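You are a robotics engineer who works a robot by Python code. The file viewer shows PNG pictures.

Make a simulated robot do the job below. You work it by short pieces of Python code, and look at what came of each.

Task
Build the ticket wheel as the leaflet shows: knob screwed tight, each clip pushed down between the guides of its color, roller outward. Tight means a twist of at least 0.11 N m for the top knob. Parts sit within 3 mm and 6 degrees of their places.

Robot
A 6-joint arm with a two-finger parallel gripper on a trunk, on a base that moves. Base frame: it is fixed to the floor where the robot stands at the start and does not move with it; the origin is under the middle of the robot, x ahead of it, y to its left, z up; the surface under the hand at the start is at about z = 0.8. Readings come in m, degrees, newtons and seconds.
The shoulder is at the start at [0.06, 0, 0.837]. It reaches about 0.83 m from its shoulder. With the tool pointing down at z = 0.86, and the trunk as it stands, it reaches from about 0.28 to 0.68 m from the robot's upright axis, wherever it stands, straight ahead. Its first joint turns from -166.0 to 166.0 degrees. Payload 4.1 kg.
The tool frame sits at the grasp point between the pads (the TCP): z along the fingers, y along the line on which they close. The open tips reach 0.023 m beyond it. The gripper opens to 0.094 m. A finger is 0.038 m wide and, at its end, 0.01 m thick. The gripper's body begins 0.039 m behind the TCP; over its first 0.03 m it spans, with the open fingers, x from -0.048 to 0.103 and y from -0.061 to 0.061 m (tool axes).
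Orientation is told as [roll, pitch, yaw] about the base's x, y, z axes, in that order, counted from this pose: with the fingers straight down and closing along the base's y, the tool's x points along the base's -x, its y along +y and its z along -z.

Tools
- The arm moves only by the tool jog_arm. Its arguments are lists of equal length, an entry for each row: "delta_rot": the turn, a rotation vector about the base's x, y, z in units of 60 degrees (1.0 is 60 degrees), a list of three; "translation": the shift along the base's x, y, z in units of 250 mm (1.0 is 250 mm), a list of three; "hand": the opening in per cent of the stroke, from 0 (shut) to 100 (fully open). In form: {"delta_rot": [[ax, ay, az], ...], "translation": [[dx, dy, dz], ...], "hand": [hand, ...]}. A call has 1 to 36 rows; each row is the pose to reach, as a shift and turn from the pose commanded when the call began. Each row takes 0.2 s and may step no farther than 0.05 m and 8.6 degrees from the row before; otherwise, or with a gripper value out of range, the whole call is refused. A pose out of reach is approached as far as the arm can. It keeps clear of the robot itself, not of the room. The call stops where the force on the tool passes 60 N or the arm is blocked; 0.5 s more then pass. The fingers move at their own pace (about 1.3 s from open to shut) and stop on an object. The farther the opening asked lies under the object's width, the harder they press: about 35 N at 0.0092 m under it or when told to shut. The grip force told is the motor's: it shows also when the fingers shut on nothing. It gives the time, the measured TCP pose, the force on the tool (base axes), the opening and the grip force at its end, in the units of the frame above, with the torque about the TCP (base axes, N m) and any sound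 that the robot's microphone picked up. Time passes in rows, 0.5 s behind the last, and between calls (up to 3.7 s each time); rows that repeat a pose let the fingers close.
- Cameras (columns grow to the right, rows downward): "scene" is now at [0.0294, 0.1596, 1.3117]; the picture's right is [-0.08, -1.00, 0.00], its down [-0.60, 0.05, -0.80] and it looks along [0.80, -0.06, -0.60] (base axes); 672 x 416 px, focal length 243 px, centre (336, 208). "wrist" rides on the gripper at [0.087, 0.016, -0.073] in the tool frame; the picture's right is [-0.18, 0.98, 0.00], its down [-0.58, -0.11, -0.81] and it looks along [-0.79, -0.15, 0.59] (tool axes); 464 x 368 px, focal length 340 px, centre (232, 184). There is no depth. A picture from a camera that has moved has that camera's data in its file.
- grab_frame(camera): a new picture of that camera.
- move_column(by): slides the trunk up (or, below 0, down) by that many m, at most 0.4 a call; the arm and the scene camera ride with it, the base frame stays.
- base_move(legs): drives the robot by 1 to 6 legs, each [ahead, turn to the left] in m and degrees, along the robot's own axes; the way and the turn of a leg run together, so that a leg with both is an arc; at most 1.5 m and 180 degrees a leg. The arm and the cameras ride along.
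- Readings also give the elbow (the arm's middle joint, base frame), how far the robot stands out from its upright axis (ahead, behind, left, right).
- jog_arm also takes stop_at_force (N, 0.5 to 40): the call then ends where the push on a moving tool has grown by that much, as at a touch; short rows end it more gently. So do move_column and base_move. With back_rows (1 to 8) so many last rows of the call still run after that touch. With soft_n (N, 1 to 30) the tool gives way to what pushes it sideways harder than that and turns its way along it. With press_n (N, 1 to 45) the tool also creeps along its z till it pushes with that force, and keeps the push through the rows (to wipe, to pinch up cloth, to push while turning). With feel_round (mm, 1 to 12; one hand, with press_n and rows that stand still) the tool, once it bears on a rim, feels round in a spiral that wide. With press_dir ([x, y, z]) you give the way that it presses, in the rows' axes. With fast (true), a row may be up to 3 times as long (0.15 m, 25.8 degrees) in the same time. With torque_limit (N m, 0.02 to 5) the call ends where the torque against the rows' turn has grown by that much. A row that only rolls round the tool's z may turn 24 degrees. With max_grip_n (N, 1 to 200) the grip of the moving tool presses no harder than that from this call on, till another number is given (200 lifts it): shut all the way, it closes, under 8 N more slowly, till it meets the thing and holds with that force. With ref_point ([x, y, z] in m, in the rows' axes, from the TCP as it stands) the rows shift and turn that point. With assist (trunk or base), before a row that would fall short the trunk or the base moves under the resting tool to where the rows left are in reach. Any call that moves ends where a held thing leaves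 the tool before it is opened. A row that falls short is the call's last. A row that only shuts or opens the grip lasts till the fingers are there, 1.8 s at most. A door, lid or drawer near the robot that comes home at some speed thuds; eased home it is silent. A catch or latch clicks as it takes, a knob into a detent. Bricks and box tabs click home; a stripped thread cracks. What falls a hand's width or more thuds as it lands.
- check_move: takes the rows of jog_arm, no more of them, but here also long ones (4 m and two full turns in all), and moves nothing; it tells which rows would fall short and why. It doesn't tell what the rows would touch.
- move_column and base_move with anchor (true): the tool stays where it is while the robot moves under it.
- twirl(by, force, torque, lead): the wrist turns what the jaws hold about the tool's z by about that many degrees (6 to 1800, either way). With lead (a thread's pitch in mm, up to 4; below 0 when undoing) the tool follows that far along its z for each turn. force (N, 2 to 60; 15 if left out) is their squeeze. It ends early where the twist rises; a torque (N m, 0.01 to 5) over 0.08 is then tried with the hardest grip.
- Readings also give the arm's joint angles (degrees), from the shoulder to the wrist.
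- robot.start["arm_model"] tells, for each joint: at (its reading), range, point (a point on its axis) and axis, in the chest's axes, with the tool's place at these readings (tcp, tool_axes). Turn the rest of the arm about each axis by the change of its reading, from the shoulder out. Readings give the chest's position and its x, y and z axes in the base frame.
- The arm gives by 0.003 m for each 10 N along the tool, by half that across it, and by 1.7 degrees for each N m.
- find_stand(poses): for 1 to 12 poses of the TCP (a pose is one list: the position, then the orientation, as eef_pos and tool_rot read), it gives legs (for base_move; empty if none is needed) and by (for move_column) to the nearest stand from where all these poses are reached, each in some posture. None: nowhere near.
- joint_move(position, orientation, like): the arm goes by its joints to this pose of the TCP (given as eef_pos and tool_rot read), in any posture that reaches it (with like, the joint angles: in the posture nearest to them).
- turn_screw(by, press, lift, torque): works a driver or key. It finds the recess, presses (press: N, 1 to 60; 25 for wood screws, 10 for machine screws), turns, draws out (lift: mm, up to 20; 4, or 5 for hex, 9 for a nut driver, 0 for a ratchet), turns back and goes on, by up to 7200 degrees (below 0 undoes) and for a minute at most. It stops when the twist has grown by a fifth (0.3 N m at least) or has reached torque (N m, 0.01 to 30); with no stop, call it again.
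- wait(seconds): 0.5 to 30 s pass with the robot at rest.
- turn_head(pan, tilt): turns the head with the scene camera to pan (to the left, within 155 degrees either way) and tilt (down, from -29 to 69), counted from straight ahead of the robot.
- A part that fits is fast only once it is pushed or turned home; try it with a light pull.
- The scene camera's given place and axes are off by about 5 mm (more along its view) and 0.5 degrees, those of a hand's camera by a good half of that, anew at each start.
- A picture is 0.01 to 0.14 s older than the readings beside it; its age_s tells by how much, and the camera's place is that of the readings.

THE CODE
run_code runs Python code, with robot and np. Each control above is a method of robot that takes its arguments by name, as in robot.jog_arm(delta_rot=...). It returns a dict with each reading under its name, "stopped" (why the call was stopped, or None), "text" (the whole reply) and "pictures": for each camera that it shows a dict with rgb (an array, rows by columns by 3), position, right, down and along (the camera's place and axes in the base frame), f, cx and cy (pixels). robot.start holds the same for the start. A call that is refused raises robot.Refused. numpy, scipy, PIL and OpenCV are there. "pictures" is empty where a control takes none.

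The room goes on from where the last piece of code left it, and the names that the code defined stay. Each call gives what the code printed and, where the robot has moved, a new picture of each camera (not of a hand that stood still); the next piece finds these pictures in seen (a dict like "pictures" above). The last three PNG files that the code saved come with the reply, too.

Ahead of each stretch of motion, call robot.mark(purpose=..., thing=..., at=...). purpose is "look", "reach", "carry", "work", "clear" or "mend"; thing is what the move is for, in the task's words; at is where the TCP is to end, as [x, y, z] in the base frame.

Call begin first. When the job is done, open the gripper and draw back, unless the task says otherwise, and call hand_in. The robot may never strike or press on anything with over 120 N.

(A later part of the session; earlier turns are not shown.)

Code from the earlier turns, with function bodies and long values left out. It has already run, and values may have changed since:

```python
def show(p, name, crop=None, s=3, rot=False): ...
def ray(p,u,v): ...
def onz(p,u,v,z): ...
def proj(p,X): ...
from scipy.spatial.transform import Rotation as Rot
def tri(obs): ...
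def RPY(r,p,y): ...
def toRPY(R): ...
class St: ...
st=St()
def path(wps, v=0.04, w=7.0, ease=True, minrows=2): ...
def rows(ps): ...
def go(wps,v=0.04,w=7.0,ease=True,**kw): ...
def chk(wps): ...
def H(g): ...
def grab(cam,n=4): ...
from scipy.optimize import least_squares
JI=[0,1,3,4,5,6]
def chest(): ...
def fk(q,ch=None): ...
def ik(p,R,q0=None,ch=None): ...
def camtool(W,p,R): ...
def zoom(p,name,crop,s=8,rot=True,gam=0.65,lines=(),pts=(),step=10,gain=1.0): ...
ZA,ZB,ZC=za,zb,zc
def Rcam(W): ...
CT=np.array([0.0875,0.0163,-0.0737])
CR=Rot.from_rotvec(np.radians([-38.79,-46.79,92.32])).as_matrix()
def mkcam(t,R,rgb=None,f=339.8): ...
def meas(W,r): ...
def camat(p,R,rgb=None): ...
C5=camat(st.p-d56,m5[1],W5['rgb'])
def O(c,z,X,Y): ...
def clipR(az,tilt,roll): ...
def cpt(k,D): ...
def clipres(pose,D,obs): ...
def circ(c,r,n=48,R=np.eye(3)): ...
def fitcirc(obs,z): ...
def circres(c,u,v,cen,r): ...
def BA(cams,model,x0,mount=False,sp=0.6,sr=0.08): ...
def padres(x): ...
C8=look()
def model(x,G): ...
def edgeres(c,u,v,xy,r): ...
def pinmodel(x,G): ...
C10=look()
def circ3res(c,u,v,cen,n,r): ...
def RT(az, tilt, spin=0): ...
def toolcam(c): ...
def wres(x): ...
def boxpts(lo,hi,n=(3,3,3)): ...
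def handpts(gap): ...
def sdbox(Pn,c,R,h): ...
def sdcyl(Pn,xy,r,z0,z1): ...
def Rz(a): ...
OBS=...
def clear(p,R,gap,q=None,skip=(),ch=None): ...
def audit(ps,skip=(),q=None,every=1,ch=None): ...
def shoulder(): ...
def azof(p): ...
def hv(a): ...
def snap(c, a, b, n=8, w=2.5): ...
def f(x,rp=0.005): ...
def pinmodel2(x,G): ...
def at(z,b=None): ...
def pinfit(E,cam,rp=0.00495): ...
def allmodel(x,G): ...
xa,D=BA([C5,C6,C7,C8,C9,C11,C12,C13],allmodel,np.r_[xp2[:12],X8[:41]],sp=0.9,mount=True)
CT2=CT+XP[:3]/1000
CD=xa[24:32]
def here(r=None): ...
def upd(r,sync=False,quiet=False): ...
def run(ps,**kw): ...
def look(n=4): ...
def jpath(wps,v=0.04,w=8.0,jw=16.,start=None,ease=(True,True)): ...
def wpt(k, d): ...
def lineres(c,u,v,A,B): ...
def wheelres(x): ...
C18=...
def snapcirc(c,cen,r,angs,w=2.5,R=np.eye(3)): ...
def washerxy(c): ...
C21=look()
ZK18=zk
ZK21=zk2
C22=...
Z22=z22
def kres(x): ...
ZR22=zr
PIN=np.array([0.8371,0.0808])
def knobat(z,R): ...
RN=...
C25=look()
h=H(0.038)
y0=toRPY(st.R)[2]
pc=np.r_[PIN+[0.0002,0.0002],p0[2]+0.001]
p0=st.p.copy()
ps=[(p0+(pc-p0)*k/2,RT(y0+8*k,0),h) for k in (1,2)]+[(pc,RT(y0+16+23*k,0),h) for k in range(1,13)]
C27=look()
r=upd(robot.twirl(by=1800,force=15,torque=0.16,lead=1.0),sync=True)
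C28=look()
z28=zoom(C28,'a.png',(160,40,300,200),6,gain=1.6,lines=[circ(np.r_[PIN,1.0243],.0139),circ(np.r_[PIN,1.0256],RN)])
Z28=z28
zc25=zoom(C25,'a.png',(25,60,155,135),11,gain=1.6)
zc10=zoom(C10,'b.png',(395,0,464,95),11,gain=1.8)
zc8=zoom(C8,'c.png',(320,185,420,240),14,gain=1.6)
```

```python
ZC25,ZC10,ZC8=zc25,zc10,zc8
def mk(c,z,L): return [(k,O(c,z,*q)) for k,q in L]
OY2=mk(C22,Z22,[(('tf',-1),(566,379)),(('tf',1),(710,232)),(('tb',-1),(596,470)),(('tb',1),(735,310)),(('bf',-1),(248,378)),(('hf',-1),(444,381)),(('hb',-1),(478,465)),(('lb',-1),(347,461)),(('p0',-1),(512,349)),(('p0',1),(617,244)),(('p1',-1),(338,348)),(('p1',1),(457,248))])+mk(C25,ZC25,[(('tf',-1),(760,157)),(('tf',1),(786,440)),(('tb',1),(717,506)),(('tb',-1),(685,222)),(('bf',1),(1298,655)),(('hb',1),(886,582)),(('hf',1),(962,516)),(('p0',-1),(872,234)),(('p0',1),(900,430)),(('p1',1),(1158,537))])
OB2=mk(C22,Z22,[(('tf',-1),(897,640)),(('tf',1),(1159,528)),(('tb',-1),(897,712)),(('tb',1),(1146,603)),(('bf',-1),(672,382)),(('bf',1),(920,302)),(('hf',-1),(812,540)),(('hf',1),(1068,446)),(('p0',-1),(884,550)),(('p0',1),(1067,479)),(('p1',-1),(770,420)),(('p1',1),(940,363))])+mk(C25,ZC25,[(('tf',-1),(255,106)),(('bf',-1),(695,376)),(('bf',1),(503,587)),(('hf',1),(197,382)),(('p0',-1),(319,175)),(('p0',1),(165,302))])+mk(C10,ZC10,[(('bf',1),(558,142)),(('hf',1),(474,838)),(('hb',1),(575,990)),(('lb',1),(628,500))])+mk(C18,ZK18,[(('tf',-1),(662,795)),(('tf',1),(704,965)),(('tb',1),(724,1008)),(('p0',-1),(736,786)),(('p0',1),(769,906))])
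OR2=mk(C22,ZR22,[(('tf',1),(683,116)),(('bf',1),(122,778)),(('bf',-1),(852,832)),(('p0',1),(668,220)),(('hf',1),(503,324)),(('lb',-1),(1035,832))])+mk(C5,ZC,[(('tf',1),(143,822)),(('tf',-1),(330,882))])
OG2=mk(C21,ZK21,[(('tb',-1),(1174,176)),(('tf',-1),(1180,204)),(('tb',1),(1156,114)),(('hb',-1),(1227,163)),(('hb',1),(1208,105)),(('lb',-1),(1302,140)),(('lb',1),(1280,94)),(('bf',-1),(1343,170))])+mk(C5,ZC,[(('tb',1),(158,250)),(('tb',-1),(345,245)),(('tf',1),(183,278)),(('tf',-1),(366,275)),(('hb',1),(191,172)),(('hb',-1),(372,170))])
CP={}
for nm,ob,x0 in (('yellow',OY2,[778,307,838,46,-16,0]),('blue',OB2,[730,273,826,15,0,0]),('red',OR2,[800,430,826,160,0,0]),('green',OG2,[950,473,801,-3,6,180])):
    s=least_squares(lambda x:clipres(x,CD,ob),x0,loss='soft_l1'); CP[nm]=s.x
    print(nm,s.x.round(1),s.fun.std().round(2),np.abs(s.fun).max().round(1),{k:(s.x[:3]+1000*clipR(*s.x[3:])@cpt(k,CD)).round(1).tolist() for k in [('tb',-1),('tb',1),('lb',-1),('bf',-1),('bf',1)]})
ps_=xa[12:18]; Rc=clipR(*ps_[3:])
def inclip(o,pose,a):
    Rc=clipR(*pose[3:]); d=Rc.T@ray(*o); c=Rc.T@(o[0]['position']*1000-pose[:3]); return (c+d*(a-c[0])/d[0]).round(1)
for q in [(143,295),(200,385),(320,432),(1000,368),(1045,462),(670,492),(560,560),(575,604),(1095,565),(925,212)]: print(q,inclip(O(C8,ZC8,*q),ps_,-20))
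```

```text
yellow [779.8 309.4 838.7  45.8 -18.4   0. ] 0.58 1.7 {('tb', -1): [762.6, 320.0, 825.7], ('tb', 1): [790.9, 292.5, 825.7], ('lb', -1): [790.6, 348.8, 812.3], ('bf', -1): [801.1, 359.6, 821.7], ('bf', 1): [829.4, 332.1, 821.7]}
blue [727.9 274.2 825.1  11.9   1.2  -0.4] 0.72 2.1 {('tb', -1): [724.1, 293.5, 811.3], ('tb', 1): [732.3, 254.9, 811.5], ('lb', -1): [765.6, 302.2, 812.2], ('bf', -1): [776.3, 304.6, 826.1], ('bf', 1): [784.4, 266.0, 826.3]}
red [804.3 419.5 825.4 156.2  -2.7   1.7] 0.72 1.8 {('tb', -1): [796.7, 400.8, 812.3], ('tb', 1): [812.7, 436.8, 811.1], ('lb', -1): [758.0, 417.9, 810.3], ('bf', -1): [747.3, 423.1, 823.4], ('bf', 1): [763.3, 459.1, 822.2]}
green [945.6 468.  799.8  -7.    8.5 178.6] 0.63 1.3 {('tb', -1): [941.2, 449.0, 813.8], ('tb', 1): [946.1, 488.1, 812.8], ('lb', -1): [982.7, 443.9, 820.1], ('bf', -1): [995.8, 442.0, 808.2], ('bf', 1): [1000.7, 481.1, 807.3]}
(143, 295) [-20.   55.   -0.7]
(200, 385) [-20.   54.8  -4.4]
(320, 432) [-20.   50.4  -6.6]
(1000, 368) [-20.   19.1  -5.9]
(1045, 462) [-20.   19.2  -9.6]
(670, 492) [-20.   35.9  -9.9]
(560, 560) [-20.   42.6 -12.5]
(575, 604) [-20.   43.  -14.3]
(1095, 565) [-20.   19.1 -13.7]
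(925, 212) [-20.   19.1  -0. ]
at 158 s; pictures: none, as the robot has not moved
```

```python
tc=toolcam(C28)
for uv in [(440,226),(232,242),(232,345),(460,330),(20,356)]:
    d=ray(tc,*uv); print(uv,[(CT2+d*(x-CT2[0])/d[0]).round(4) for x in (0.025,0.035,0.048)])
def handpts(gap):
    D={}
    D['fingers']=np.vstack([np.vstack([boxpts((-.019,gap/2,.005),(.019,gap/2+.0105,.023),(9,3,5)),boxpts((-.019,gap/2,-.039),(.019,gap/2+.0145,.006),(9,3,8))])*[1,s_,1] for s_ in (1,-1)])
    D['body']=np.vstack([boxpts((-.027,-.063,-.06),(.027,.063,-.039),(12,9,6)),boxpts((-.048,-.063,-.107),(.048,.063,-.06),(20,9,11))])
    D['cam']=np.vstack([CT+(CR@boxpts((-.021,-.021,-.028),(.021,.021,.002),(5,5,4)).T).T,boxpts((.04,0,-.125),(.09,.02,-.09))])
    return D
def clipobs(pose):
    Rc=clipR(*pose[3:]); o=pose[:3]/1000
    return lambda Q:np.minimum(sdbox(Q,o+Rc@[0,.0275,-.0069],Rc,np.array([.02,.0275,.0069])),sdbox(Q,o+Rc@[0,.046,.003],Rc,np.array([.014,.003,.003])))
for k,v in CP.items(): OBS[k]=clipobs(v)
def grasp(a,spin,back=False,ue=0.0125,nc=0.0120):
    # tool pose in the clip frame (a,u,n). fingers come from the roller side (or the back), leaning by a toward the open end
    s_=-1 if back else 1; ca,sa=np.cos(np.radians(a)),np.sin(np.radians(a))
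    z=np.array([0,sa,-s_*ca]); xu=np.array([0,ca,s_*sa]); x=xu if spin else -xu
    ng=-0.0129 if back else -0.0029; n_c=(-0.0138+nc) if back else -nc
    corner=np.array([0,ue,ng])+xu*(n_c-ng)/xu[2]
    return corner+0.019*xu-0.023*z, np.array([x,np.cross(z,x),z]).T
RIMZ=1.0243+0.005
def seatR(psi): return np.array([np.cross([0,0,-1],hv(psi)),[0,0,-1],hv(psi)]).T
def seatpose(psi,dz=0,dr=0): return np.r_[PIN,RIMZ+0.019+dz]+hv(psi)*(0.100+0.0079+dr), seatR(psi)
def comp(A,G): return A[0]+A[1]@G[0], A[1]@G[1]
def cpose(x): return x[:3]/1000, clipR(*x[3:])
def allik(p,R,ch=None):
    S=[]; c,Rc=ch or chest(); w=Rc.T@(p-R[:,2]*0.177-c); q1=-np.degrees(np.arctan2(w[1],w[0]-0.06))
    for q4,q5,q6 in [(0,40,0),(0,-40,0),(80,40,100),(-80,40,-100),(80,-40,100),(-80,-40,-100),(30,40,150),(-30,-40,150),(30,-40,-150),(-30,40,-150),(140,40,0),(-140,40,0),(140,-40,0),(-140,-40,0)]:
        q,e=ik(p,R,[q1,40,0,100,q4,q5,q6],ch)
        if e<0.3 and not any(np.abs(q-s).max()<2 for s in S): S.append(q)
    return S
def survey(nm,psi,alist,spins=(1,0),ch=None,ch2=None,**kw):
    for spin in spins:
        for a in alist:
            G=grasp(a,spin,nm=='green',**kw); p,R=comp(cpose(CP[nm]),G); S=allik(p,R,ch)
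            p2,R2=comp(seatpose(psi),G); S2=allik(p2,R2,ch2 or ch)
            print(nm,'spin',spin,'a',a,'pick',[s[JI].round(0).tolist() for s in S],clear(p,R,0.052,S[0] if S else None,(nm,),ch)[:3],'\n     place',[s[JI].round(0).tolist() for s in S2],[c for c in clear(p2,R2,0.04,S2[0] if S2 else None,(),ch2 or ch) if c[1]!='fingers'][:2])
survey('yellow',-95,(35,45,55,65,72),nc=0.016)
```

```text
(440, 226) [array([ 0.025 ,  0.0483, -0.0393]), array([ 0.035 ,  0.0438, -0.0443]), array([ 0.048 ,  0.038 , -0.0508])]
(232, 242) [array([ 0.025 ,  0.0076, -0.0387]), array([ 0.035 ,  0.0095, -0.0438]), array([ 0.048 ,  0.0119, -0.0504])]
(232, 345) [array([ 0.025 ,  0.0075, -0.0587]), array([ 0.035 ,  0.0094, -0.0607]), array([ 0.048 ,  0.0119, -0.0633])]
(460, 330) [array([ 0.025 ,  0.0449, -0.058 ]), array([ 0.035 ,  0.041 , -0.0601]), array([ 0.048 ,  0.0358, -0.0628])]
(20, 356) [array([ 0.025 , -0.0344, -0.059 ]), array([ 0.035 , -0.0259, -0.0609]), array([ 0.048 , -0.0149, -0.0634])]
yellow spin 1 a 35 pick [[-8.0, 50.0, 104.0, 25.0, 11.0, 141.0], [-8.0, 50.0, 104.0, -155.0, -11.0, -39.0]] [(8.2, 'fingers', 'blue'), (12.9, 'fingers', 'board'), (24.9, 'fingers', 'table')] 
     place [[50.0, 41.0, 90.0, 50.0, 82.0, -136.0], [50.0, 41.0, 90.0, -130.0, -82.0, 44.0]] [(57.0, 'body', 'wheel'), (80.2, 'wrist', 'wheel')]
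yellow spin 1 a 45 pick [[-7.0, 49.0, 110.0, 122.0, 9.0, 42.0], [-7.0, 49.0, 110.0, -58.0, -9.0, -138.0]] [(11.0, 'fingers', 'blue'), (11.1, 'fingers', 'board'), (23.1, 'fingers', 'table')] 
     place [[48.0, 37.0, 92.0, 43.0, 75.0, -132.0], [48.0, 37.0, 92.0, -137.0, -75.0, 48.0]] [(57.6, 'body', 'wheel'), (80.7, 'wrist', 'wheel')]
yellow spin 1 a 55 pick [[-6.0, 50.0, 114.0, 151.0, 22.0, 13.0], [-6.0, 50.0, 114.0, -29.0, -22.0, -167.0]] [(9.9, 'fingers', 'board'), (11.6, 'fingers', 'blue'), (19.8, 'body', 'strip')] 
     place [[45.0, 34.0, 94.0, 36.0, 69.0, -126.0], [45.0, 34.0, 94.0, -144.0, -69.0, 54.0]] [(58.4, 'body', 'wheel'), (81.4, 'wrist', 'wheel')]
yellow spin 1 a 65 pick [[-5.0, 52.0, 118.0, 157.0, 37.0, 5.0]] [(5.8, 'body', 'strip'), (8.9, 'fingers', 'board'), (10.7, 'fingers', 'blue')] 
     place [[42.0, 31.0, 95.0, 27.0, 63.0, -119.0], [42.0, 31.0, 95.0, -153.0, -63.0, 61.0]] [(59.3, 'body', 'wheel'), (82.3, 'wrist', 'wheel')]
yellow spin 1 a 72 pick [[-4.0, 55.0, 119.0, 158.0, 48.0, 3.0]] [(1.5, 'body', 'strip'), (8.4, 'fingers', 'board'), (8.8, 'fingers', 'blue')] 
     place [[39.0, 29.0, 96.0, 20.0, 60.0, -113.0], [39.0, 29.0, 96.0, -160.0, -60.0, 67.0]] [(60.0, 'body', 'wheel'), (83.0, 'wrist', 'wheel')]
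yellow spin 0 a 35 pick [[-8.0, 50.0, 104.0, 25.0, 11.0, -39.0], [-8.0, 50.0, 104.0, -155.0, -11.0, 141.0]] [(8.2, 'fingers', 'blue'), (12.9, 'fingers', 'board'), (24.9, 'fingers', 'table')] 
     place [[50.0, 41.0, 90.0, 50.0, 82.0, 44.0], [50.0, 41.0, 90.0, -130.0, -82.0, -136.0]] [(57.0, 'body', 'wheel'), (80.2, 'wrist', 'wheel')]
yellow spin 0 a 45 pick [[-7.0, 49.0, 110.0, -58.0, -9.0, 42.0], [-7.0, 49.0, 110.0, 122.0, 9.0, -138.0]] [(11.0, 'fingers', 'blue'), (11.1, 'fingers', 'board'), (23.1, 'fingers', 'table')] 
     place [[48.0, 37.0, 92.0, 43.0, 75.0, 48.0], [48.0, 37.0, 92.0, -137.0, -75.0, -132.0]] [(57.6, 'body', 'wheel'), (80.7, 'wrist', 'wheel')]
yellow spin 0 a 55 pick [[-6.0, 50.0, 114.0, -29.0, -22.0, 13.0], [-6.0, 50.0, 114.0, 151.0, 22.0, -167.0]] [(9.9, 'fingers', 'board'), (11.6, 'fingers', 'blue'), (19.8, 'body', 'strip')] 
     place [[45.0, 34.0, 94.0, 36.0, 69.0, 54.0], [45.0, 34.0, 94.0, -144.0, -69.0, -126.0]] [(58.4, 'body', 'wheel'), (81.4, 'wrist', 'wheel')]
yellow spin 0 a 65 pick [[-5.0, 52.0, 118.0, -23.0, -37.0, 5.0]] [(5.8, 'body', 'strip'), (8.9, 'fingers', 'board'), (9.7, 'cam', 'table')] 
     place [[42.0, 31.0, 95.0, 27.0, 63.0, 61.0], [42.0, 31.0, 95.0, -153.0, -63.0, -119.0]] [(59.3, 'body', 'wheel'), (82.3, 'wrist', 'wheel')]
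yellow spin 0 a 72 pick [[-4.0, 55.0, 119.0, -22.0, -48.0, 3.0]] [(-8.3, 'cam', 'table'), (1.5, 'body', 'strip'), (8.4, 'fingers', 'board')] 
     place [[39.0, 29.0, 96.0, 20.0, 60.0, 67.0], [39.0, 29.0, 96.0, -160.0, -60.0, -113.0]] [(60.0, 'body', 'wheel'), (83.0, 'wrist', 'wheel')]
at 158 s; pictures: none, as the robot has not moved
```

```python
def handpts(gap):
    D={}
    D['fingers']=np.vstack([np.vstack([boxpts((-.019,gap/2,.005),(.019,gap/2+.0105,.023),(9,3,5)),boxpts((-.019,gap/2,-.039),(.019,gap/2+.0145,.006),(9,3,8))])*[1,s_,1] for s_ in (1,-1)])
    D['body']=np.vstack([boxpts((-.026,-.051,-.06),(.026,.051,-.039),(12,9,6)),boxpts((-.048,-.055,-.107),(.048,.055,-.059),(20,9,11))])
    D['cam']=np.vstack([CT+(CR@boxpts((-.021,-.021,-.028),(.021,.021,.002),(5,5,4)).T).T,boxpts((.04,0,-.125),(.09,.02,-.09))])
    return D
PROF=np.array([(0,0),(55,0),(55,-4.2),(50.5,-6),(19,-6),(19,-9.8),(37,-9.8),(42.6,-12),(42.6,-13.8),(0,-13.8),(0,0)])
def cliplines(o,Rc):
    L=[[o+Rc@np.array([a,u,n])/1000 for u,n in PROF] for a in (-19.9,19.9)]
    L+=[[o+Rc@np.array([a,u,n])/1000 for a in (-19.9,19.9)] for u,n in PROF[[0,1,8,9]]]
    L+=[[o+Rc@cpt(k,CD) for k in (('p0',-1),('p0',1),('p1',1),('p1',-1),('p0',-1))]]
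    return L
def safe(ps,skip=(),gap=0.054):
    txt=robot.check_move(**rows(ps[:36]))['text']; q=None; cl=[]
    for p,R,h in ps:
        q,e=ik(p,R,q); cl.append(clear(p,R,gap,q,skip)[0])
    print(len(ps),txt,q.round(0),[c[0] for c in cl],min(cl[2:])); return txt.startswith('every')
GY=grasp(55,0,nc=0.016); gp,gR=comp(cpose(CP['yellow']),GY); h=H(0.056)
pre=gp-0.04*gR[:,2]+[0,0,0.012]; p0=st.p.copy(); qg=[-6,50,0,114,-29,-22,13]
ps=jpath([(p0+[0,0,0.04],st.R,h),([0.775,0.19,1.10],RT(20,3),None),([0.735,0.275,1.02],RT(32,22),None),(pre,gR,None,qg)],v=0.035,w=7,jw=10)
ok=safe(ps)
```

```text
15 every row is in reach [ -5.  41.   0. 122. -33. -21.  16.] [12.0, 37.6, 37.8, 40.1, 40.2, 36.6, 31.9, 45.8, 59.6, 59.3, 58.9, 56.3, 49.0, 42.2, 34.5] (31.9, 'fingers', 'wheel')
at 158 s; pictures: scene, wrist
```

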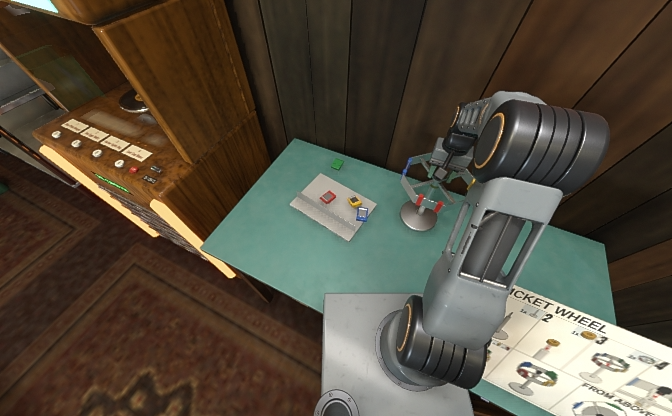

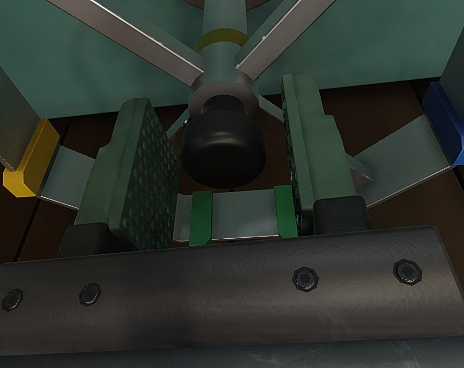

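```python
robot.mark(purpose='reach',thing='yellow clip',at=gp.tolist())
r=run(ps)
C29=look()
z29=zoom(C29,'a.png',(100,0,340,170),6,gain=1.4,lines=cliplines(*cpose(CP['yellow']))+cliplines(*cpose(CP['blue'])))
```

```text
stop: None | pos [0.7656 0.2909 0.8952] err mm [ 2.6 -1.1 -1.1] deg [ 0.1 -0.1  0.3] F [0.1, -0.3, -1.0] M [-0.02, -0.03, -0.01] gap 0.0553 gf 0.0 q [-4.5, 41.0, 0.0, 121.9, -34.0, -21.2, 16.1] {}
at 161 s; pictures: scene, wrist, a.png
```

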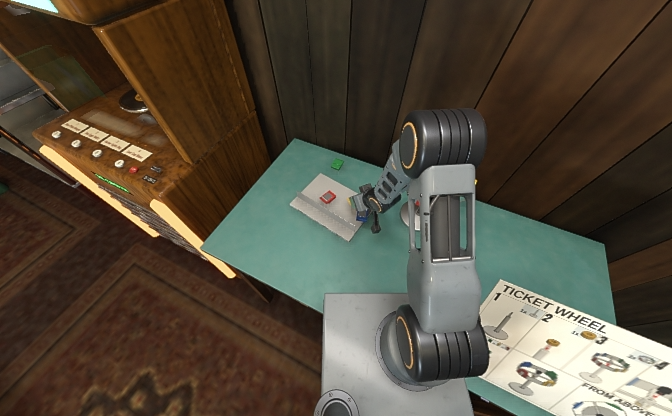

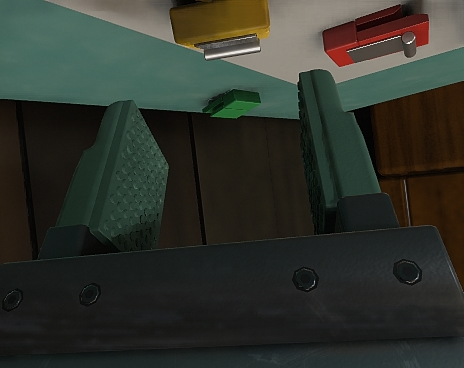

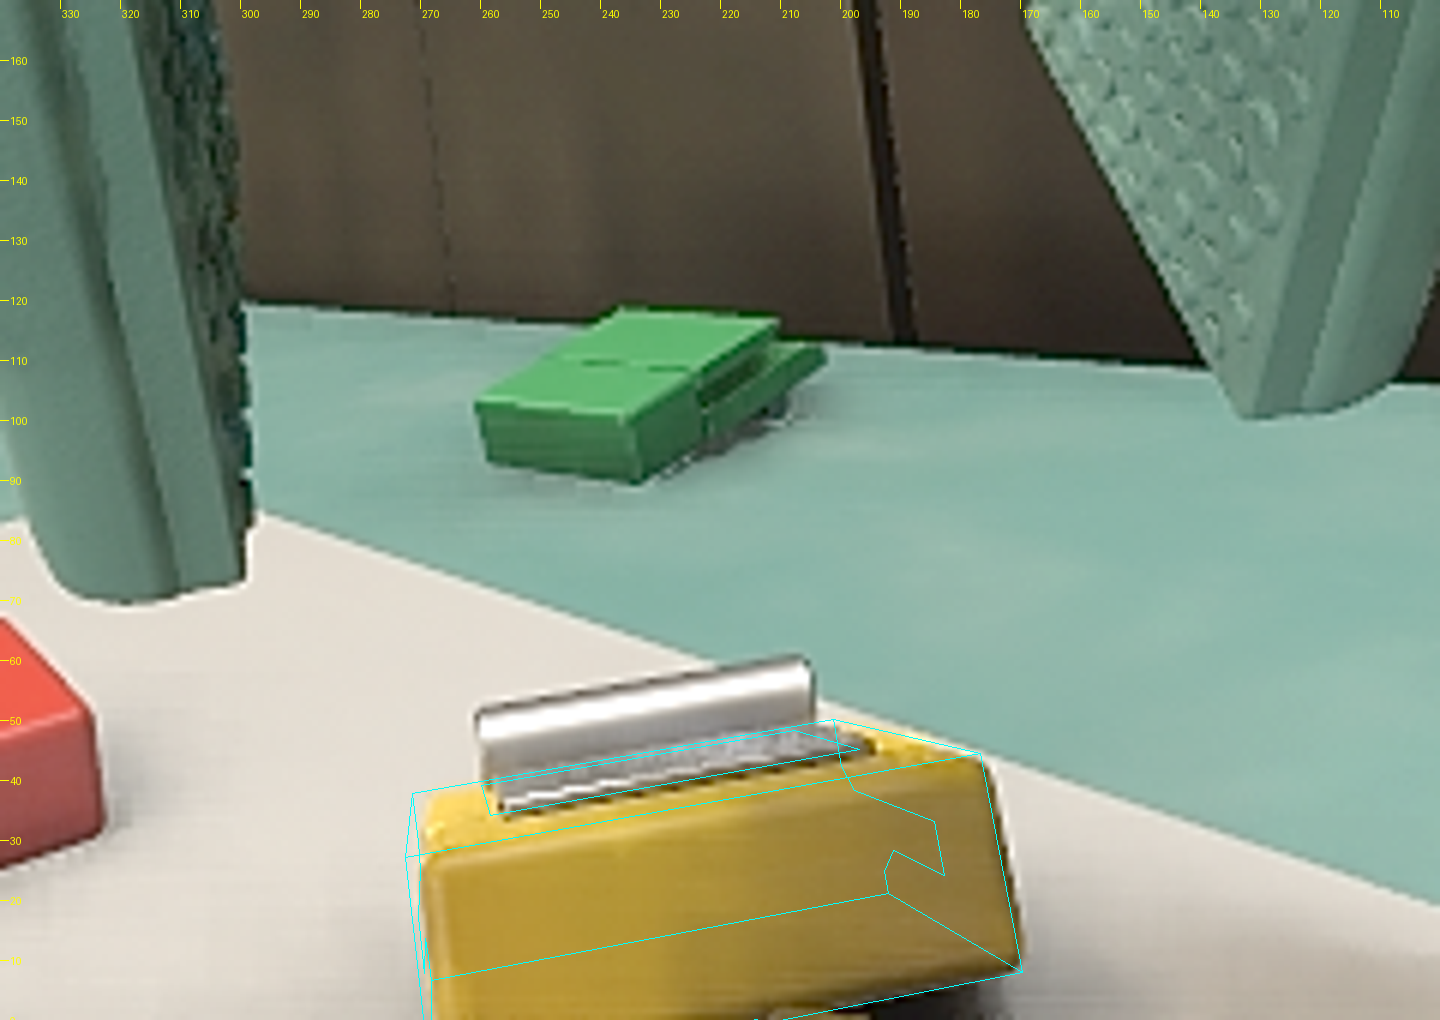

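```python
Z29=z29
st.p=st.p+[0.001,-0.0004,-0.0003]
gp=gp-0.0005*gR[:,1]
ps=path([(gp-0.012*gR[:,2],gR,h)],v=0.014,ease=False)+[(gp-d*gR[:,2],gR,h) for d in (0.006,0.002,0)]
r=run(ps)
def gripinfo(pose,back=False):
    p,R=here(); o,Rc=pose; pc=Rc.T@(p-o); Rl=Rc.T@R; xu=Rl[:,0]*np.sign(Rl[1,0]); cn=pc+0.023*Rl[:,2]-0.019*xu; ng=-0.0129 if back else -0.0029
    ue=cn[1]+xu[1]*(ng-cn[2])/xu[2]
    print('finger corner in clip',(cn*1000).round(1),'edge at guide u',round(ue*1000,1)); return cn,ue
cn,ue=gripinfo(cpose(CP['yellow']))
if abs(ue-0.0125)<0.0015 and np.linalg.norm(r['ft_force'])<3: r=run([(st.p,st.R,0)])
C30=look()
z30=zoom(C30,'a.png',(110,20,330,180),6,gain=1.4,lines=cliplines(*cpose(CP['yellow'])))
```

```text
stop: None | pos [0.7802 0.3091 0.8522] err mm [0.3 0.3 0. ] deg [-0.   0.   0.2] F [-0.3, -0.3, 0.1] M [0.01, -0.02, -0.02] gap 0.0553 gf 0.1 q [-6.0, 50.0, 0.0, 114.5, -29.2, -22.3, 12.6] {}
finger corner in clip [  0.5   3.7 -15.9] edge at guide u 12.8
stop: None | pos [0.7801 0.3087 0.8517] err mm [ 0.2 -0.  -0.5] deg [-0.   0.1  0.2] F [0.2, 0.8, 0.0] M [-0.01, 0.02, -0.02] gap 0.0388 gf 34.7 q [-5.9, 50.0, 0.0, 114.6, -29.4, -22.3, 12.6] {'mean force': [0.01, 0.05, -0.05]}
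at 164 s; pictures: scene, wrist, a.png
```

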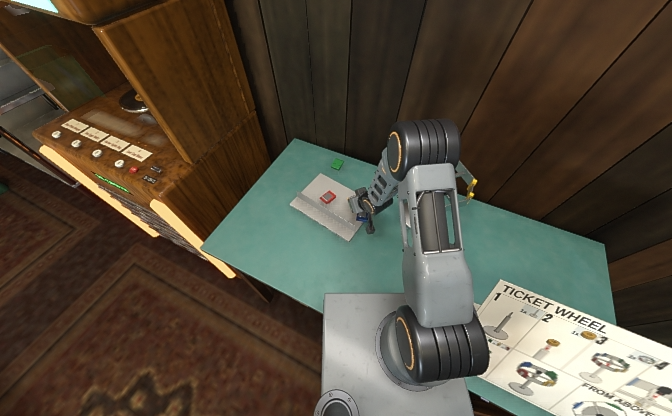

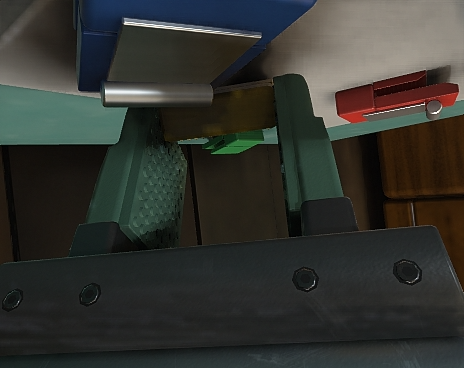

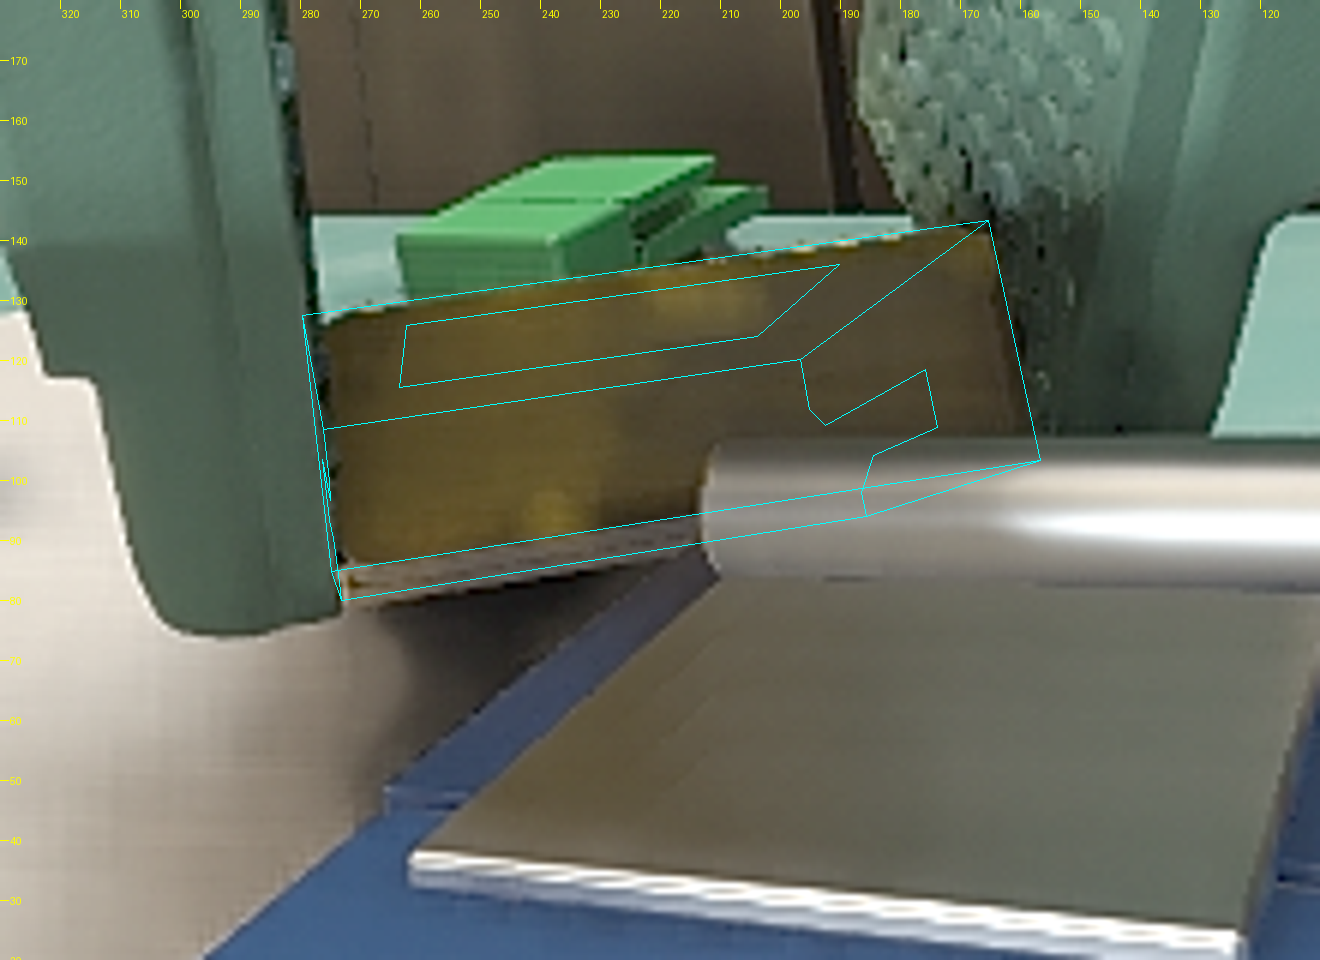

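```python
Z30=z30
def inhand(pose):
    p,R=here(); o,Rc=pose; Rl=R.T@Rc; ol=R.T@(o-p)
    a=np.array([0,np.sign(Rl[1,0]),0.]); u=Rl[:,1]*[1,0,1]; u/=np.linalg.norm(u); ol[1]=0
    return ol,np.array([a,u,np.cross(a,u)]).T
def inv(A): return -A[1].T@A[0],A[1].T
IH=inhand(cpose(CP['yellow'])); IH=(IH[0],IH[1]@Rot.from_euler('x',-0.7,degrees=True).as_matrix())
a=onz(*O(C28,Z28,50,92),RIMZ-0.034); b=onz(*O(C28,Z28,645,50),RIMZ-0.034); m=(a+b)/2; PSI=np.degrees(np.arctan2(*(m[:2]-PIN)[::-1])); print('green side',PSI,np.linalg.norm(m[:2]-PIN),np.linalg.norm(a-b))
del OBS['yellow']
psi=PSI-90
vp,vR=comp(seatpose(psi,0.062,-0.028),inv(IH)); p0=st.p.copy(); qv=[42,25,0,100,36,69,54]
def slerp(A,B,t): return Rot.from_rotvec(t*Rot.from_matrix(B@A.T).as_rotvec()).as_matrix()@A
ps=jpath([(p0+[0,0,0.035]-0.003*hv(46),st.R,None),([0.755,0.285,1.02],RT(50,25),None),([0.765,0.19,1.14],RT(66,5),None),([0.81,0.07,1.165],RT(80,-20),None),(vp,vR,None,qv)],v=0.035,w=7,jw=10)
ok=safe(ps,gap=0.039)
def cliplow(ps): 
    Q=boxpts((-.02,0,-.0138),(.02,.055,.006),(5,8,3))
    return [min((round(float(f(p+(IH[0]+Q@IH[1].T)@R.T).min())*1000),o) for o,f in OBS.items()) for p,R,h in ps]
OBS['knob']=lambda Q:sdcyl(Q,PIN,.015,1.0,1.055)
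print(cliplow(ps)); audit(ps,every=2)
```

```text
green side -5.404553263346928 0.09386389301706652 0.06633765043372802
IK miss [0.765 0.19  1.14 ] 29.19509249069654
IK miss [0.81  0.07  1.165] 104.19385132110244
55 every row is in reach [41. 27.  0. 93. 35. 73. 61.] [16.7, 37.0, 36.8, 32.8, 30.9, 30.2, 29.8, 29.7, 30.0, 30.6, 32.4, 34.8, 36.0, 37.1, 53.1, 50.0, 50.7, 66.3, 80.4, 88.8, 95.2, 100.7, 99.0, 96.2, 94.0, 92.2, 90.8, 89.6, 88.7, 88.0, 87.3, 85.1, 79.7, 75.7, 73.1, 72.1, 72.4, 73.3, 75.0, 72.4, 69.5, 67.0, 64.9, 63.2, 61.9, 61.1, 60.7, 60.9, 59.0, 55.9, 53.5, 51.5, 50.1, 49.3, 49.1] (29.7, 'body', 'wheel')
[(11, 'board'), (37, 'blue'), (54, 'blue'), (64, 'blue'), (71, 'blue'), (76, 'blue'), (80, 'blue'), (83, 'blue'), (86, 'blue'), (89, 'blue'), (94, 'blue'), (101, 'wheel'), (95, 'wheel'), (87, 'wheel'), (72, 'wheel'), (58, 'wheel'), (56, 'wheel'), (53, 'wheel'), (50, 'wheel'), (57, 'wheel'), (60, 'knob'), (51, 'knob'), (53, 'knob'), (54, 'knob'), (55, 'knob'), (57, 'knob'), (60, 'knob'), (62, 'knob'), (66, 'knob'), (69, 'knob'), (73, 'knob'), (78, 'knob'), (81, 'knob'), (83, 'knob'), (84, 'knob'), (83, 'wheel'), (80, 'wheel'), (76, 'wheel'), (71, 'wheel'), (66, 'wheel'), (61, 'wheel'), (56, 'wheel'), (50, 'wheel'), (44, 'wheel'), (38, 'wheel'), (32, 'wheel'), (28, 'wheel'), (24, 'wheel'), (21, 'wheel'), (19, 'wheel'), (18, 'wheel'), (17, 'wheel'), (18, 'wheel'), (19, 'wheel'), (19, 'wheel')]
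0 [0.779 0.308 0.868] [ -6.  47. 116. -31. -21.  14.] 0.0 [(16.7, 'fingers', 'blue'), (25.7, 'fingers', 'board')]
2 [0.774 0.304 0.915] [ -5.  39. 120. -46. -19.  30.] 0.0 [(36.8, 'body', 'wheel'), (40.1, 'wrist', 'wheel')]
4 [0.77  0.301 0.936] [ -3.  35. 120. -64. -19.  50.] 0.0 [(30.9, 'body', 'wheel'), (36.1, 'wrist', 'wheel')]
6 [0.766 0.3   0.951] [ -3.  33. 120. -82. -19.  70.] 0.0 [(29.8, 'body', 'wheel'), (37.3, 'wrist', 'wheel')]
8 [0.762 0.298 0.963] [  -3.   31.  119. -101.  -19.   90.] 0.0 [(30.0, 'body', 'wheel'), (41.4, 'wrist', 'wheel')]
10 [0.758 0.295 0.977] [  -4.   28.  119. -121.  -19.  110.] 0.0 [(32.4, 'body', 'wheel'), (49.0, 'wrist', 'wheel')]
12 [0.756 0.29  0.999] [  -5.   24.  119. -141.  -19.  126.] 0.0 [(36.0, 'body', 'wheel'), (64.3, 'wrist', 'wheel')]
14 [0.756 0.27  1.052] [  -3.   16.  119. -155.  -26.  129.] 0.0 [(53.1, 'body', 'wheel'), (57.7, 'fingers', 'wheel')]
16 [0.76  0.23  1.107] [   3.   12.  112. -162.  -46.  124.] 0.0 [(50.7, 'fingers', 'wheel'), (96.6, 'cam', 'wheel')]
18 [0.769 0.174 1.145] [  11.   10.  107. -164.  -60.  116.] 0.0 [(80.4, 'fingers', 'wheel'), (93.3, 'fingers', 'knob')]
20 [0.793 0.11  1.159] [  20.   12.  102. -164.  -64.  101.] 0.0 [(77.0, 'fingers', 'knob'), (95.2, 'fingers', 'post')]
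22 [0.815 0.05  1.165] [  29.   14.   99. -161.  -63.   83.] 0.0 [(89.2, 'fingers', 'knob'), (99.0, 'fingers', 'wheel')]
24 [0.82  0.029 1.164] [  35.   11.  105. -147.  -56.   76.] 0.0 [(90.2, 'fingers', 'knob'), (94.0, 'fingers', 'wheel')]
26 [0.822 0.018 1.162] [  38.    9.  111. -134.  -48.   72.] 0.0 [(86.4, 'fingers', 'knob'), (90.8, 'fingers', 'wheel')]
28 [0.824 0.011 1.161] [  39.    6.  118. -121.  -39.   70.] 0.0 [(82.7, 'fingers', 'knob'), (88.8, 'fingers', 'wheel')]
30 [0.825 0.006 1.158] [  38.    4.  123. -107.  -30.   68.] 0.0 [(79.9, 'fingers', 'knob'), (87.3, 'fingers', 'wheel')]
32 [0.826 0.001 1.155] [ 36.   3. 127. -92. -21.  66.] 0.0 [(78.0, 'fingers', 'knob'), (79.7, 'cam', 'wheel')]
34 [ 0.827 -0.002  1.152] [ 32.   2. 128. -77. -10.  65.] 0.0 [(73.1, 'cam', 'wheel'), (76.8, 'fingers', 'knob')]
36 [ 0.827 -0.005  1.148] [ 29.   2. 127. -62.   0.  64.] 0.0 [(72.4, 'cam', 'wheel'), (76.2, 'fingers', 'knob')]
38 [ 0.828 -0.007  1.144] [ 26.   3. 125. -48.  10.  63.] 0.0 [(75.0, 'cam', 'wheel'), (75.5, 'fingers', 'wheel')]
40 [ 0.828 -0.008  1.14 ] [ 25.   5. 120. -35.  20.  62.] 0.0 [(69.5, 'fingers', 'wheel'), (75.5, 'fingers', 'knob')]
42 [ 0.828 -0.009  1.136] [ 25.   8. 115. -23.  29.  62.] 0.0 [(64.9, 'fingers', 'wheel'), (75.4, 'fingers', 'knob')]
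44 [ 0.828 -0.01   1.132] [ 27.  11. 110. -11.  37.  62.] 0.0 [(61.9, 'fingers', 'wheel'), (75.3, 'fingers', 'knob')]
46 [ 0.828 -0.01   1.128] [ 29.  14. 105.  -0.  46.  62.] 0.0 [(60.8, 'fingers', 'wheel'), (74.9, 'fingers', 'knob')]
48 [ 0.828 -0.011  1.124] [ 33.  17. 101.  10.  54.  61.] 0.0 [(59.0, 'fingers', 'wheel'), (73.7, 'fingers', 'knob')]
50 [ 0.828 -0.011  1.121] [36. 21. 97. 20. 62. 61.] 0.0 [(53.5, 'fingers', 'wheel'), (73.0, 'fingers', 'knob')]
52 [ 0.828 -0.011  1.117] [40. 25. 94. 30. 69. 61.] 0.0 [(50.1, 'fingers', 'wheel'), (72.7, 'fingers', 'knob')]
54 [ 0.828 -0.011  1.115] [41. 27. 93. 35. 73. 61.] 0.0 [(49.1, 'fingers', 'wheel'), (72.8, 'fingers', 'knob')]
at 164 s; pictures: scene, wrist
```

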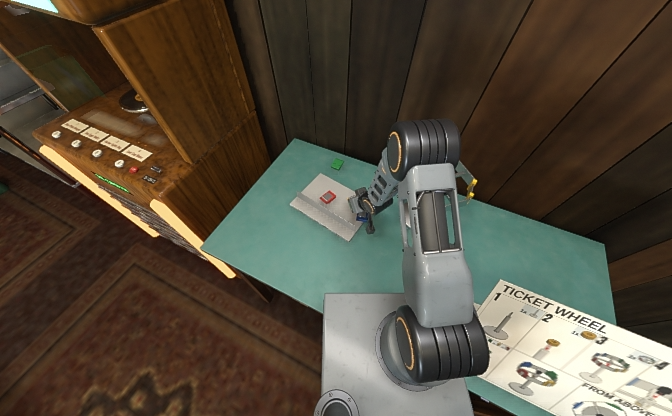

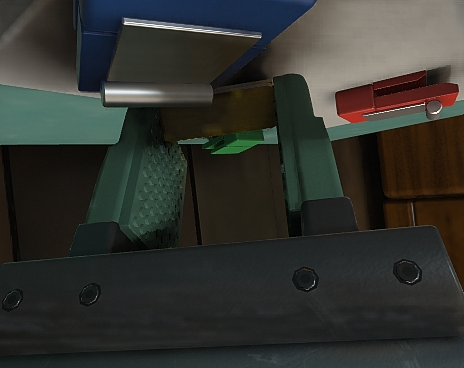

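```python
def solve3(q,pt,ch=None):
    q=np.array(q,float)
    for it in range(12):
        p_=fk(q,ch)[0]
        if np.linalg.norm(pt-p_)<1e-5: break
        Jm=np.array([(fk(q+np.eye(7)[j]*0.1,ch)[0]-p_)/0.1 for j in (0,1,3)]).T; q[[0,1,3]]+=np.clip(np.linalg.solve(Jm.T@Jm+1e-9*np.eye(3),Jm.T@(pt-p_)),-15,15)
    return q
def via(A,mids,B,qa=None,qb=None):
    # A,B: (p,R,h); mids: (position, share of the wrist's turn)
    qa,_=ik(A[0],A[1],qa); qb,e=ik(B[0],B[1],qb); out=[tuple(A)+(qa,)]
    for p,f in mids:
        q=solve3(qa+(qb-qa)*np.array(f),np.array(p,float)); out.append((p,Rot.from_matrix(fk(q)[1]).as_matrix(),B[2],q))
    return out+[tuple(B)+(qb,)]
ps=jpath(via((p0+[0,0,0.03]-0.003*hv(46),st.R,None),[([0.76,0.305,1.0],.25),([0.77,0.21,1.135],.55),([0.81,0.07,1.155],.83)],(vp,vR,None),qb=qv),v=0.035,w=7,jw=10)
ok=safe(ps,gap=0.039); cl=cliplow(ps); print(cl)
```

```text
25 every row is in reach [41. 27.  0. 93. 35. 73. 61.] [16.5, 37.6, 50.6, 60.0, 65.6, 70.6, 72.5, 71.4, 64.3, 64.4, 67.7, 69.8, 71.2, 73.8, 77.9, 76.4, 73.3, 72.3, 73.3, 75.5, 75.9, 70.0, 60.0, 52.4, 49.1] (49.1, 'fingers', 'wheel')
[(11, 'board'), (38, 'blue'), (67, 'blue'), (91, 'blue'), (108, 'wheel'), (105, 'wheel'), (97, 'wheel'), (82, 'wheel'), (64, 'wheel'), (52, 'wheel'), (44, 'wheel'), (41, 'wheel'), (41, 'wheel'), (44, 'wheel'), (46, 'wheel'), (48, 'wheel'), (42, 'knob'), (37, 'knob'), (35, 'knob'), (35, 'knob'), (33, 'knob'), (34, 'knob'), (29, 'wheel'), (22, 'wheel'), (19, 'wheel')]
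at 164 s; pictures: scene, wrist
```

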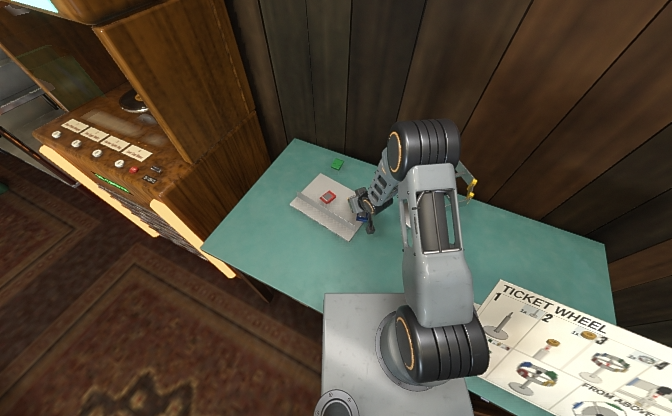

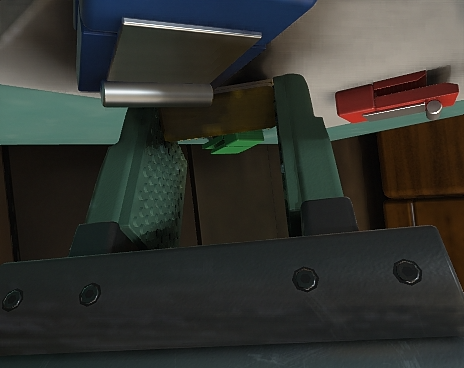

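```python
def wheellines(psi,o=None,Rt=np.eye(3)):
    o=np.r_[PIN,RIMZ] if o is None else o; L=[]
    for rr in (98.5,101.5): L.append([o+Rt@hv(psi+22.5+45*k)*rr/1000/np.cos(np.pi/8) for k in range(9)])
    L=[l[i:i+2] for l in L for i in range(8)]
    for k in range(4):
        Rk_=Rt@Rz(psi+90*k)
        for sg in (1,-1):
            L.append([o+Rk_@np.array([a,sg*b,4.8])/1000 for a,b in ((95,23.6),(105,23.6),(105,33.8),(95,33.8),(95,23.6))])
            for a in (95,105): L.append([o+Rk_@np.array([a,sg*b,z])/1000 for b,z in ((23.6,4.8),(20.6,0),(20.6,-34.2),(33.8,-34.2),(33.8,4.8))])
    return L
def front(c,L): return [l for l in L if all((np.array(x)-c['position'])@c['along']>0.03 for x in l)]
robot.mark(purpose='carry',thing='yellow clip',at=comp(seatpose(psi),inv(IH))[0].tolist())
r=run(ps)
C31=look()
z31=zoom(C31,'a.png',(60,40,380,260),4.6,gain=1.4,lines=front(C31,wheellines(psi))+[(l,'red') for l in cliplines(*comp(here(),IH))])
zoom(C31,'b.png',(60,40,380,260),4.6,gain=1.4)
```

```text
stop: None | pos [ 0.8274 -0.0118  1.1161] err mm [-1.  -0.8  1.2] deg [0.  0.1 0.2] F [0.2, 0.5, -0.2] M [-0.02, -0.02, 0.03] gap 0.0388 gf 34.6 q [41.7, 26.8, 0.0, 93.2, 34.8, 73.3, 61.1] {}
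at 169 s; pictures: scene, wrist, a.png, b.png
```

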